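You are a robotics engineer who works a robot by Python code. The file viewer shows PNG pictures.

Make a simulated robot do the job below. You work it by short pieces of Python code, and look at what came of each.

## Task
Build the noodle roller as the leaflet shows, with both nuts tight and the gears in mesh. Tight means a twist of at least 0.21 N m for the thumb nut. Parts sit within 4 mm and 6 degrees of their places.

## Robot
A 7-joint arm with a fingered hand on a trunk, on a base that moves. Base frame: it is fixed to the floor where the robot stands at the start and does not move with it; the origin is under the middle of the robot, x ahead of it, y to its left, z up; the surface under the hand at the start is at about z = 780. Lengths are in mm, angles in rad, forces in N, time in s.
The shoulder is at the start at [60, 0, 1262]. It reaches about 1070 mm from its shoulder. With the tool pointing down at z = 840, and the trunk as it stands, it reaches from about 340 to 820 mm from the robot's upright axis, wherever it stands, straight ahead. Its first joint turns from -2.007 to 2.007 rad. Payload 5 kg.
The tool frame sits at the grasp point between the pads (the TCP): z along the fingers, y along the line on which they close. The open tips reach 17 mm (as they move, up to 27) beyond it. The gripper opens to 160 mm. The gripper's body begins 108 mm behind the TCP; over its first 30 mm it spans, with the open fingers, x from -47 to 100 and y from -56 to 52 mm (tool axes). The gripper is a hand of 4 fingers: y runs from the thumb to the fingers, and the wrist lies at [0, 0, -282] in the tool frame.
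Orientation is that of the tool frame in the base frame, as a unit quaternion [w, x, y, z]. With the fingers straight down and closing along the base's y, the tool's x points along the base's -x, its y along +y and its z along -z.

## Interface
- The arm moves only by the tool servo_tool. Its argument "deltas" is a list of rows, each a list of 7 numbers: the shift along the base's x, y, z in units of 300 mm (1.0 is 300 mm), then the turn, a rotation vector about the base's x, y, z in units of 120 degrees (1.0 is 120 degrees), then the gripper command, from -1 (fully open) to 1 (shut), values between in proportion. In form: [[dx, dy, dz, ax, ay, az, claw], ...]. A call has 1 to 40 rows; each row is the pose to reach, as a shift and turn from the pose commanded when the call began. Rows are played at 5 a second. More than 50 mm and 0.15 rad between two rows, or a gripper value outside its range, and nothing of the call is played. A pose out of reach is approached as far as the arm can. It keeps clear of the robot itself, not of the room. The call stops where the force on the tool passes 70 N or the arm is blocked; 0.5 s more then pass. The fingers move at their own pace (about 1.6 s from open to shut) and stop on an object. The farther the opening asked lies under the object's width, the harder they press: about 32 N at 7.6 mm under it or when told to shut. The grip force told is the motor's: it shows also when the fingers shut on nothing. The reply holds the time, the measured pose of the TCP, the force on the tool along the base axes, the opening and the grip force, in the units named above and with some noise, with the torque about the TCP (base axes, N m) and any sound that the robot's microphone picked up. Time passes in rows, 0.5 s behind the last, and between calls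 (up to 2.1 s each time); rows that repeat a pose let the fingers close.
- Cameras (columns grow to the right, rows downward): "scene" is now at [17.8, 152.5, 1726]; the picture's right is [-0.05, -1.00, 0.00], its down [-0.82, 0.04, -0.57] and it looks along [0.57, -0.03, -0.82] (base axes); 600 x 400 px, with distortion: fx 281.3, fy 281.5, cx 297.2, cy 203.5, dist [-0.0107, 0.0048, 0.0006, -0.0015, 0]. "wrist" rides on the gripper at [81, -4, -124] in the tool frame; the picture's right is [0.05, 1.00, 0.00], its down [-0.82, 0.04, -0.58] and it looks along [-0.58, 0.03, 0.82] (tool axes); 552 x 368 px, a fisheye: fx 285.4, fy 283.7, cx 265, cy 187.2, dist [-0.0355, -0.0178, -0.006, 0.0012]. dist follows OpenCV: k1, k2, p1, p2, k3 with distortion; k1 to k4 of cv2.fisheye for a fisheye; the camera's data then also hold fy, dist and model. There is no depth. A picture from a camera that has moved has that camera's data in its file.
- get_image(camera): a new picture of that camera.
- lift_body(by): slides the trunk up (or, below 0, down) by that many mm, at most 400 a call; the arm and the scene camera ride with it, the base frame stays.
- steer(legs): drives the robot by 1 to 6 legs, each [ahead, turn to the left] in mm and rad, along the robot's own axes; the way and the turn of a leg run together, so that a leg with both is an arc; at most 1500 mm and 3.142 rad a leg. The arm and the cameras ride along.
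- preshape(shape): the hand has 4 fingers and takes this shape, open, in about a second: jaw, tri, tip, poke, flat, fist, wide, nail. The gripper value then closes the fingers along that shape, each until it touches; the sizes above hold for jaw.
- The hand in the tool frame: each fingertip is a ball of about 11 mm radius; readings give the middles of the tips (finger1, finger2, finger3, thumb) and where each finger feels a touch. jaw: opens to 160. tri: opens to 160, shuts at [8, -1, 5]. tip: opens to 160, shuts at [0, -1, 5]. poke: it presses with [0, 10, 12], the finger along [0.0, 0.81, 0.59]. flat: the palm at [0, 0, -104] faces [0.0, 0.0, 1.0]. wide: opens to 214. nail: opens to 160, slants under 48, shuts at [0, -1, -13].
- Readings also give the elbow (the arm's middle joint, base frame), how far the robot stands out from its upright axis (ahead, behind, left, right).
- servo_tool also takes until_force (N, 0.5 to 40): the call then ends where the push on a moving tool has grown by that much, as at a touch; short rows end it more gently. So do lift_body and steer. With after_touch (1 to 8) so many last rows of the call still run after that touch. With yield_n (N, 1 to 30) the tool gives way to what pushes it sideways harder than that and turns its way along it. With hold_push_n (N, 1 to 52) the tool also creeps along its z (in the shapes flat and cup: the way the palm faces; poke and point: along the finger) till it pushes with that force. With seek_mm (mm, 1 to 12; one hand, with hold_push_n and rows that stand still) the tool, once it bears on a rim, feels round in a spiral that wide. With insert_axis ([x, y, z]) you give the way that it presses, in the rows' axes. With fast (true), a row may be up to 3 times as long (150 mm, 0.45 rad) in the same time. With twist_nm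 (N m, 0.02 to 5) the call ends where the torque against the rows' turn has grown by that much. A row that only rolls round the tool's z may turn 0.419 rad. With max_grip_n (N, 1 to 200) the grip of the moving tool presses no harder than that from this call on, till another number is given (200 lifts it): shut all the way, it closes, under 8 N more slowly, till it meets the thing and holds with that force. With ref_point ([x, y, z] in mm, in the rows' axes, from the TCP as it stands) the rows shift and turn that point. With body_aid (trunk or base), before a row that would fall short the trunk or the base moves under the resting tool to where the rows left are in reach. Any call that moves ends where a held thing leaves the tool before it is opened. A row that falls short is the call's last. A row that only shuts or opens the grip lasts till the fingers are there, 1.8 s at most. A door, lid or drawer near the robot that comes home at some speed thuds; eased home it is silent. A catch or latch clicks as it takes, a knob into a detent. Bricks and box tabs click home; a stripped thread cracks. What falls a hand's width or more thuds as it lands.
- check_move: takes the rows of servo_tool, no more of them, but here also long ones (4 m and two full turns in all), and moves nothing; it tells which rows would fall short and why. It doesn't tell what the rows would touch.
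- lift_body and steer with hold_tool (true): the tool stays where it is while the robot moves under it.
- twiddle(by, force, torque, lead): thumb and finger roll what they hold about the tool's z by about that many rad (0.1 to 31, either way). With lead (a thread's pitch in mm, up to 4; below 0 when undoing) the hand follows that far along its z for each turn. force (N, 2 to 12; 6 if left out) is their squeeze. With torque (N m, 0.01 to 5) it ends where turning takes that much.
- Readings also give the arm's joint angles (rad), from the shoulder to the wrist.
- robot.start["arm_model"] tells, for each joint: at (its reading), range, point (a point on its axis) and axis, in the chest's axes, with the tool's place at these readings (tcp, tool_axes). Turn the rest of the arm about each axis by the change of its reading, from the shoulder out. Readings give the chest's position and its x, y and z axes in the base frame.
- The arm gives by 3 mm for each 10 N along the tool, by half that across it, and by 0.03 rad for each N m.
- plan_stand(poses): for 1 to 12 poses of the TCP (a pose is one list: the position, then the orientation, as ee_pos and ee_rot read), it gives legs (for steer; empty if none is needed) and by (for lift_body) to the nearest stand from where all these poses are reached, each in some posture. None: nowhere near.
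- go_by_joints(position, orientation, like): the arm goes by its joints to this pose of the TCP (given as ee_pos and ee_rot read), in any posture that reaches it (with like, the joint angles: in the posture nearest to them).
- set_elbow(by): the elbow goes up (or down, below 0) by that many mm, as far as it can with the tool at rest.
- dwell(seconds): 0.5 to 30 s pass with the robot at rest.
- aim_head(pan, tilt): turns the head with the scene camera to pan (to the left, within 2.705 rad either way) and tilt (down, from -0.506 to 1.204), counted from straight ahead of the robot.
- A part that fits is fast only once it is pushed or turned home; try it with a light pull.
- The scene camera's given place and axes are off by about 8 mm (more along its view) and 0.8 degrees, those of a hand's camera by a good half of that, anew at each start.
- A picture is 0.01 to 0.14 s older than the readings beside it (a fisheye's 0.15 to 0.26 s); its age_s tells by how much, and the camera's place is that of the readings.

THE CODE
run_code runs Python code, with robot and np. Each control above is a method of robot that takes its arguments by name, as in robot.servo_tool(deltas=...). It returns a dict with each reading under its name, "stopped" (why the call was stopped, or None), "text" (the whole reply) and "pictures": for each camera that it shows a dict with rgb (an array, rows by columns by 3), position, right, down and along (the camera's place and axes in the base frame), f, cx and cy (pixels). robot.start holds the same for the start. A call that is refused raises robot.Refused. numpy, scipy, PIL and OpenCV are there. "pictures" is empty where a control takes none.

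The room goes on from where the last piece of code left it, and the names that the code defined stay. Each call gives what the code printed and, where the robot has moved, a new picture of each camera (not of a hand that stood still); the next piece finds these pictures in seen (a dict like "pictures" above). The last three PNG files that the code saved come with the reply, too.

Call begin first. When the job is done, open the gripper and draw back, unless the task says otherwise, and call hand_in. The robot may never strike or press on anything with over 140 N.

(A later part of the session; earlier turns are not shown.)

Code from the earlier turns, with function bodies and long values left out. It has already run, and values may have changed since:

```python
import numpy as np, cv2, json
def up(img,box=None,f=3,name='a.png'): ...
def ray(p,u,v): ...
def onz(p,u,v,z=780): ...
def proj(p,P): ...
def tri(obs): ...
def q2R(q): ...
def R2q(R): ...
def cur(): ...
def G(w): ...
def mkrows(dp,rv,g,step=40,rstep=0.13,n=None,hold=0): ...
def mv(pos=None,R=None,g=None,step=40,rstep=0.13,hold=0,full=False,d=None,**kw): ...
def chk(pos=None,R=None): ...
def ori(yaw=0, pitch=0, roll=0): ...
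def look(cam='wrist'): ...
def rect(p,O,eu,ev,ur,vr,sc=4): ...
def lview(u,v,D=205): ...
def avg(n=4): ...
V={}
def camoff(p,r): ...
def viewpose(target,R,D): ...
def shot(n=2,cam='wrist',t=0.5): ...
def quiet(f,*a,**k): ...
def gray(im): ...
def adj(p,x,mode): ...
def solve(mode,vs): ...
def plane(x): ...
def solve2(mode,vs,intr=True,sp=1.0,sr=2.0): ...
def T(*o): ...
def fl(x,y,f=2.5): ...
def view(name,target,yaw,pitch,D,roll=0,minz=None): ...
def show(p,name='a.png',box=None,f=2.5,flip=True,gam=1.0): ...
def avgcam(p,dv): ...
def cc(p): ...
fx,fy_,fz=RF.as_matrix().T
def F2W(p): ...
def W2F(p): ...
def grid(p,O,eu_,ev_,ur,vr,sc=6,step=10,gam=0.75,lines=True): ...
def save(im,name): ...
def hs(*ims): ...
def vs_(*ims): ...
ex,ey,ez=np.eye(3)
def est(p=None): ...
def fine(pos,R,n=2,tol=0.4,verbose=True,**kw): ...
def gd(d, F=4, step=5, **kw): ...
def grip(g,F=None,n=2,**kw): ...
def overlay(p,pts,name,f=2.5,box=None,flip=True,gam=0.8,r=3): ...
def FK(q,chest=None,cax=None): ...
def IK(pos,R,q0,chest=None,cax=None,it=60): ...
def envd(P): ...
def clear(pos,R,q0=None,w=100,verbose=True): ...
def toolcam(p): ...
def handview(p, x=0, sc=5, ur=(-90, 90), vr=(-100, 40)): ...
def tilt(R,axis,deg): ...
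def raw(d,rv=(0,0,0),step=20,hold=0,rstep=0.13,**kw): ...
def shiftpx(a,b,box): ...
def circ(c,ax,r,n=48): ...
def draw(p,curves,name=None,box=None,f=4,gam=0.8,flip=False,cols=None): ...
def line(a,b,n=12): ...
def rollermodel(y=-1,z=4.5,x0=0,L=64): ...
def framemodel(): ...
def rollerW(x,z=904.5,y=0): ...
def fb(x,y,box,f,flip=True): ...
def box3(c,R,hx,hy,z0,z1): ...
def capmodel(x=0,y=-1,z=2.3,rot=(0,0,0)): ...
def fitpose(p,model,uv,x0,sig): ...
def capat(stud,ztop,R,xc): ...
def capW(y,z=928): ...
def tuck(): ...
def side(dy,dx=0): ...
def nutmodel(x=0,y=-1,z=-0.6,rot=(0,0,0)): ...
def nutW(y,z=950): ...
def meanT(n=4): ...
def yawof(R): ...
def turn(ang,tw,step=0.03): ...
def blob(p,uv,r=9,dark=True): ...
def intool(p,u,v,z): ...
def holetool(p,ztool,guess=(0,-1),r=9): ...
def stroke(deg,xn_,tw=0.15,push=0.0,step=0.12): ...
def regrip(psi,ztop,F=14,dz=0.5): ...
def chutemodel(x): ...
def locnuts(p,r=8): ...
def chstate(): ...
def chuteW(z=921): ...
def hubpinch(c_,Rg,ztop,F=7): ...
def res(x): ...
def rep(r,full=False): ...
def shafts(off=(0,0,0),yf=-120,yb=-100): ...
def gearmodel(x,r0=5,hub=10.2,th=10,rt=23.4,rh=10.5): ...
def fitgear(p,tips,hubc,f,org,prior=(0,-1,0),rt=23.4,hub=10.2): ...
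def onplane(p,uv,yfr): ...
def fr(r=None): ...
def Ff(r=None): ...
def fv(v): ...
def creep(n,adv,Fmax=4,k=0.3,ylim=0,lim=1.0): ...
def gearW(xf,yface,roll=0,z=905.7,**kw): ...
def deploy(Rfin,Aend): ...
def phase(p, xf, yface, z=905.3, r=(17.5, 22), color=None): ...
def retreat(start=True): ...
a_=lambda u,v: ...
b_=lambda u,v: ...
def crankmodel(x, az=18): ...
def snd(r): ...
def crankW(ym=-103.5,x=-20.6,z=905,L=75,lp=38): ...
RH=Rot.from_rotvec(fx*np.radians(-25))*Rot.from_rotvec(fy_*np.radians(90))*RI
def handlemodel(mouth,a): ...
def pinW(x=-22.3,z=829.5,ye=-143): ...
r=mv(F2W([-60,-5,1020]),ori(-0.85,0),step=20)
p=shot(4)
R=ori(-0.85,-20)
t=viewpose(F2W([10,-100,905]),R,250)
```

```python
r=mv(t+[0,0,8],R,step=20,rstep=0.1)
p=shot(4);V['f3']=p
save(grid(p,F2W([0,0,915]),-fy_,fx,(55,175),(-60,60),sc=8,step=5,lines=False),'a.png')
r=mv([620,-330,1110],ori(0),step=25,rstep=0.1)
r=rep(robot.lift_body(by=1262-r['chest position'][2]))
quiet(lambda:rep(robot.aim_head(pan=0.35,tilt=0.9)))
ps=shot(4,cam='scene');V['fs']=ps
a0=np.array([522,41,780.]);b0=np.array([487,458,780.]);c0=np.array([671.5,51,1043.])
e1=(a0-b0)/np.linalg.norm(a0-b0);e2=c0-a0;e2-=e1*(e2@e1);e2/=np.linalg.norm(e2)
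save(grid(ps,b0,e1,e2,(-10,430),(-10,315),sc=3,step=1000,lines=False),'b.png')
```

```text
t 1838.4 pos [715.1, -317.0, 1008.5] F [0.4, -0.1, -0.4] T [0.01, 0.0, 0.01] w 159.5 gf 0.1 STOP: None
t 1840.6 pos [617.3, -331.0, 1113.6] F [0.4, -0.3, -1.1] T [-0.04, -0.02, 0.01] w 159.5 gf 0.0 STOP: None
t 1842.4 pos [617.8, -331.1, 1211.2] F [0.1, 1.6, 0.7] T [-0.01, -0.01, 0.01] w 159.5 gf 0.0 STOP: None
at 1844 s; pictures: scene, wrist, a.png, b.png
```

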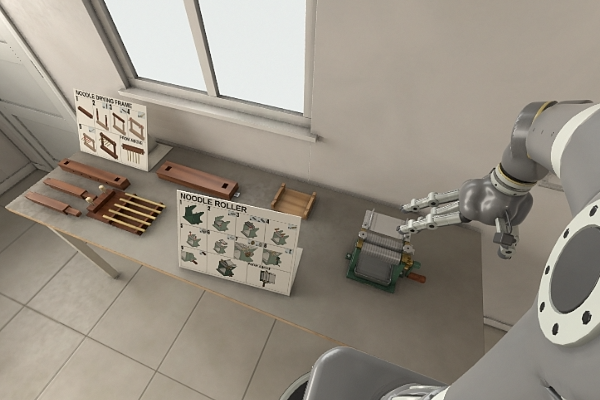

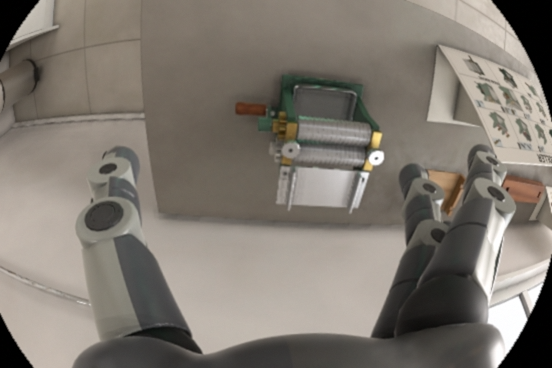

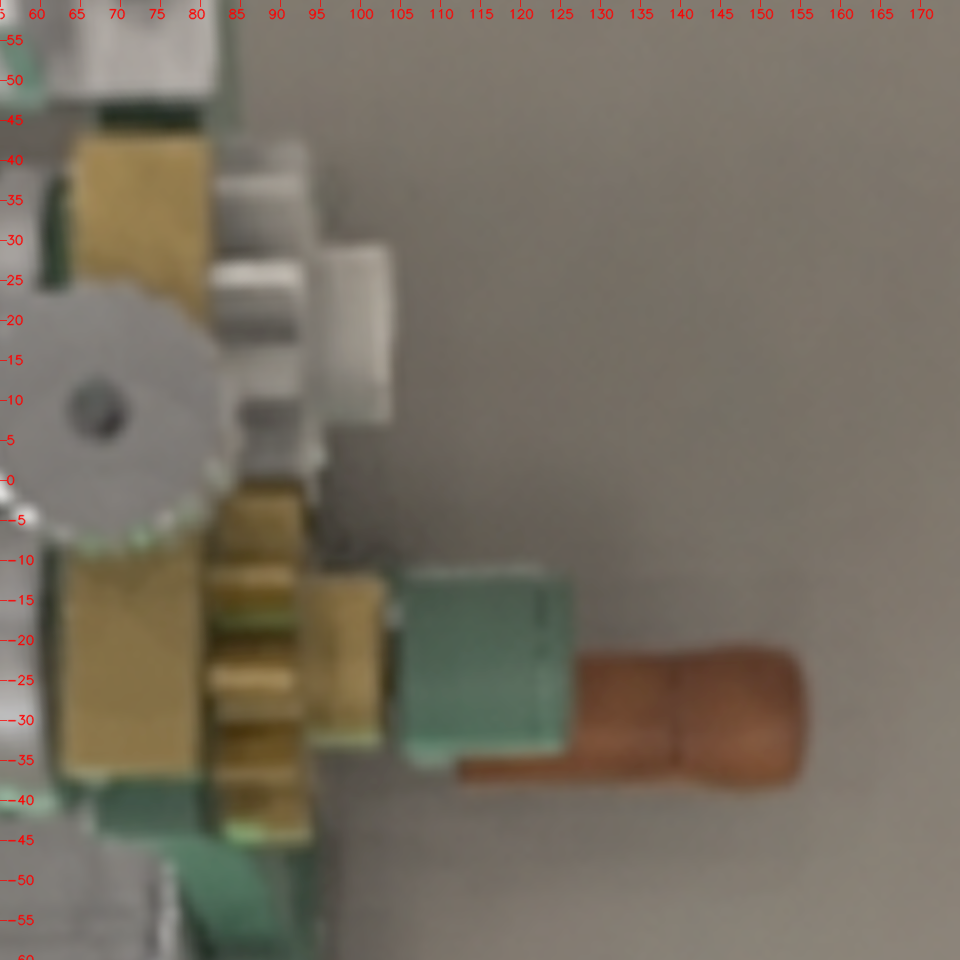

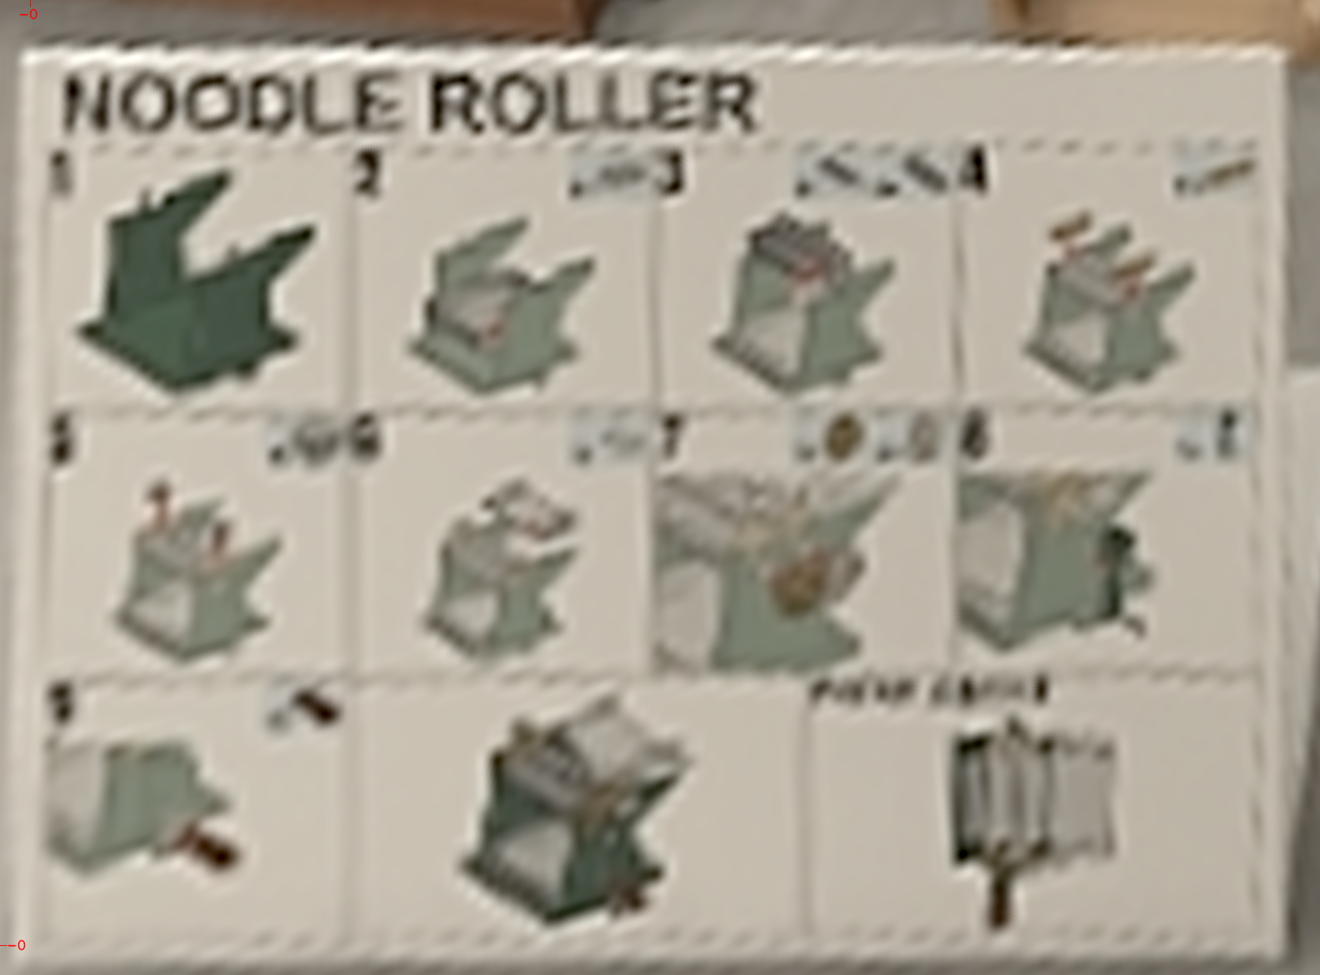

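```python
pa=shot(3);r=rep(robot.dwell(seconds=8));pb=shot(3)
d=np.abs(pa['rgb'].astype(float)-pb['rgb'].astype(float)).mean(2)[65:215,225:395];print(d.mean(),d.max())
save(np.hstack([draw(x_,[],box=(225,65,395,215),f=4,flip=True) for x_ in(pa,pb)]),'a.png')
```

```text
t 1852.7 pos [618.0, -331.3, 1211.6] F [0.7, 1.0, 0.1] T [0.0, 0.01, 0.01] w 159.5 gf 0.1 STOP: None
   extra {'mean force': [-0.05, -0.02, -0.05]}
1.206 16.333333333333332
at 1853 s; pictures: scene, wrist, a.png
```

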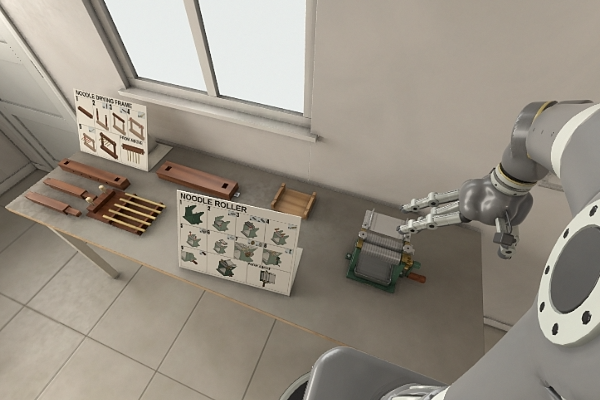

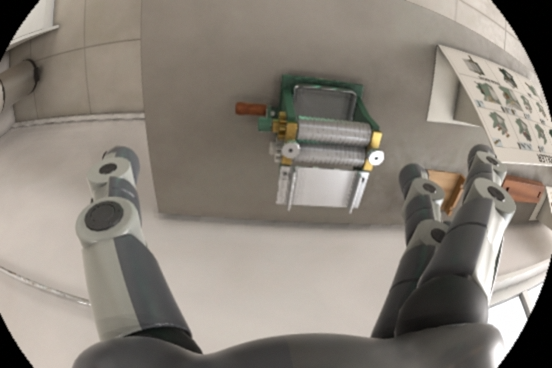

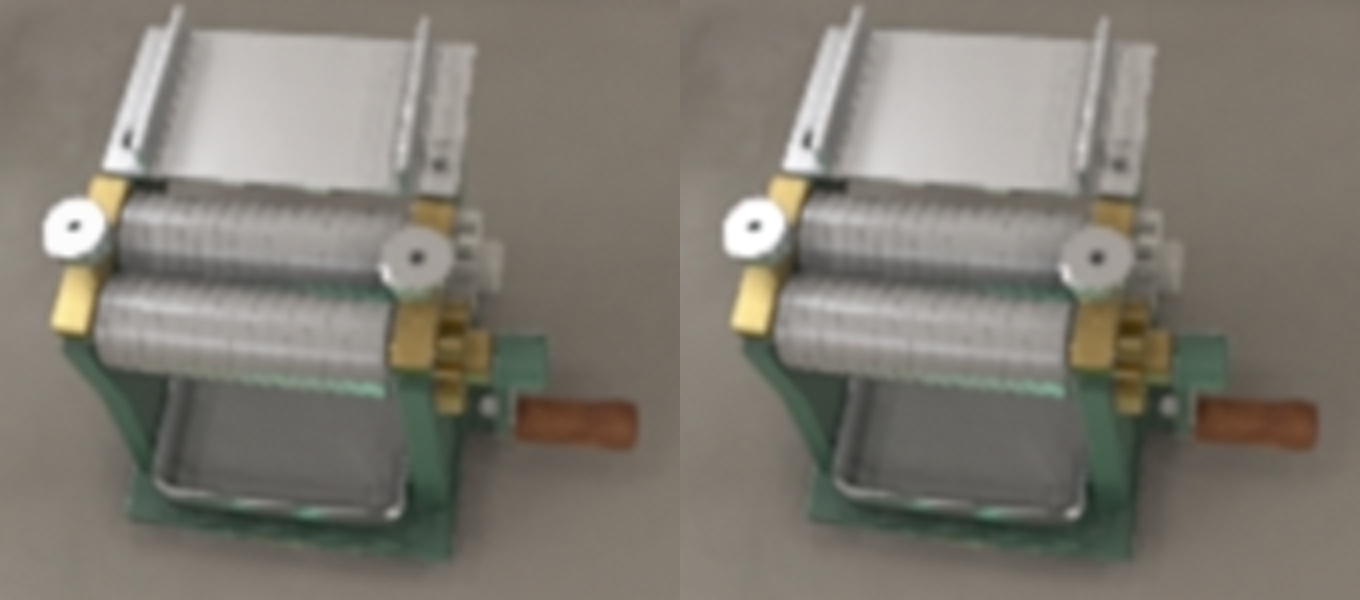

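Request:
hand_in()

```text
Handed in.
```

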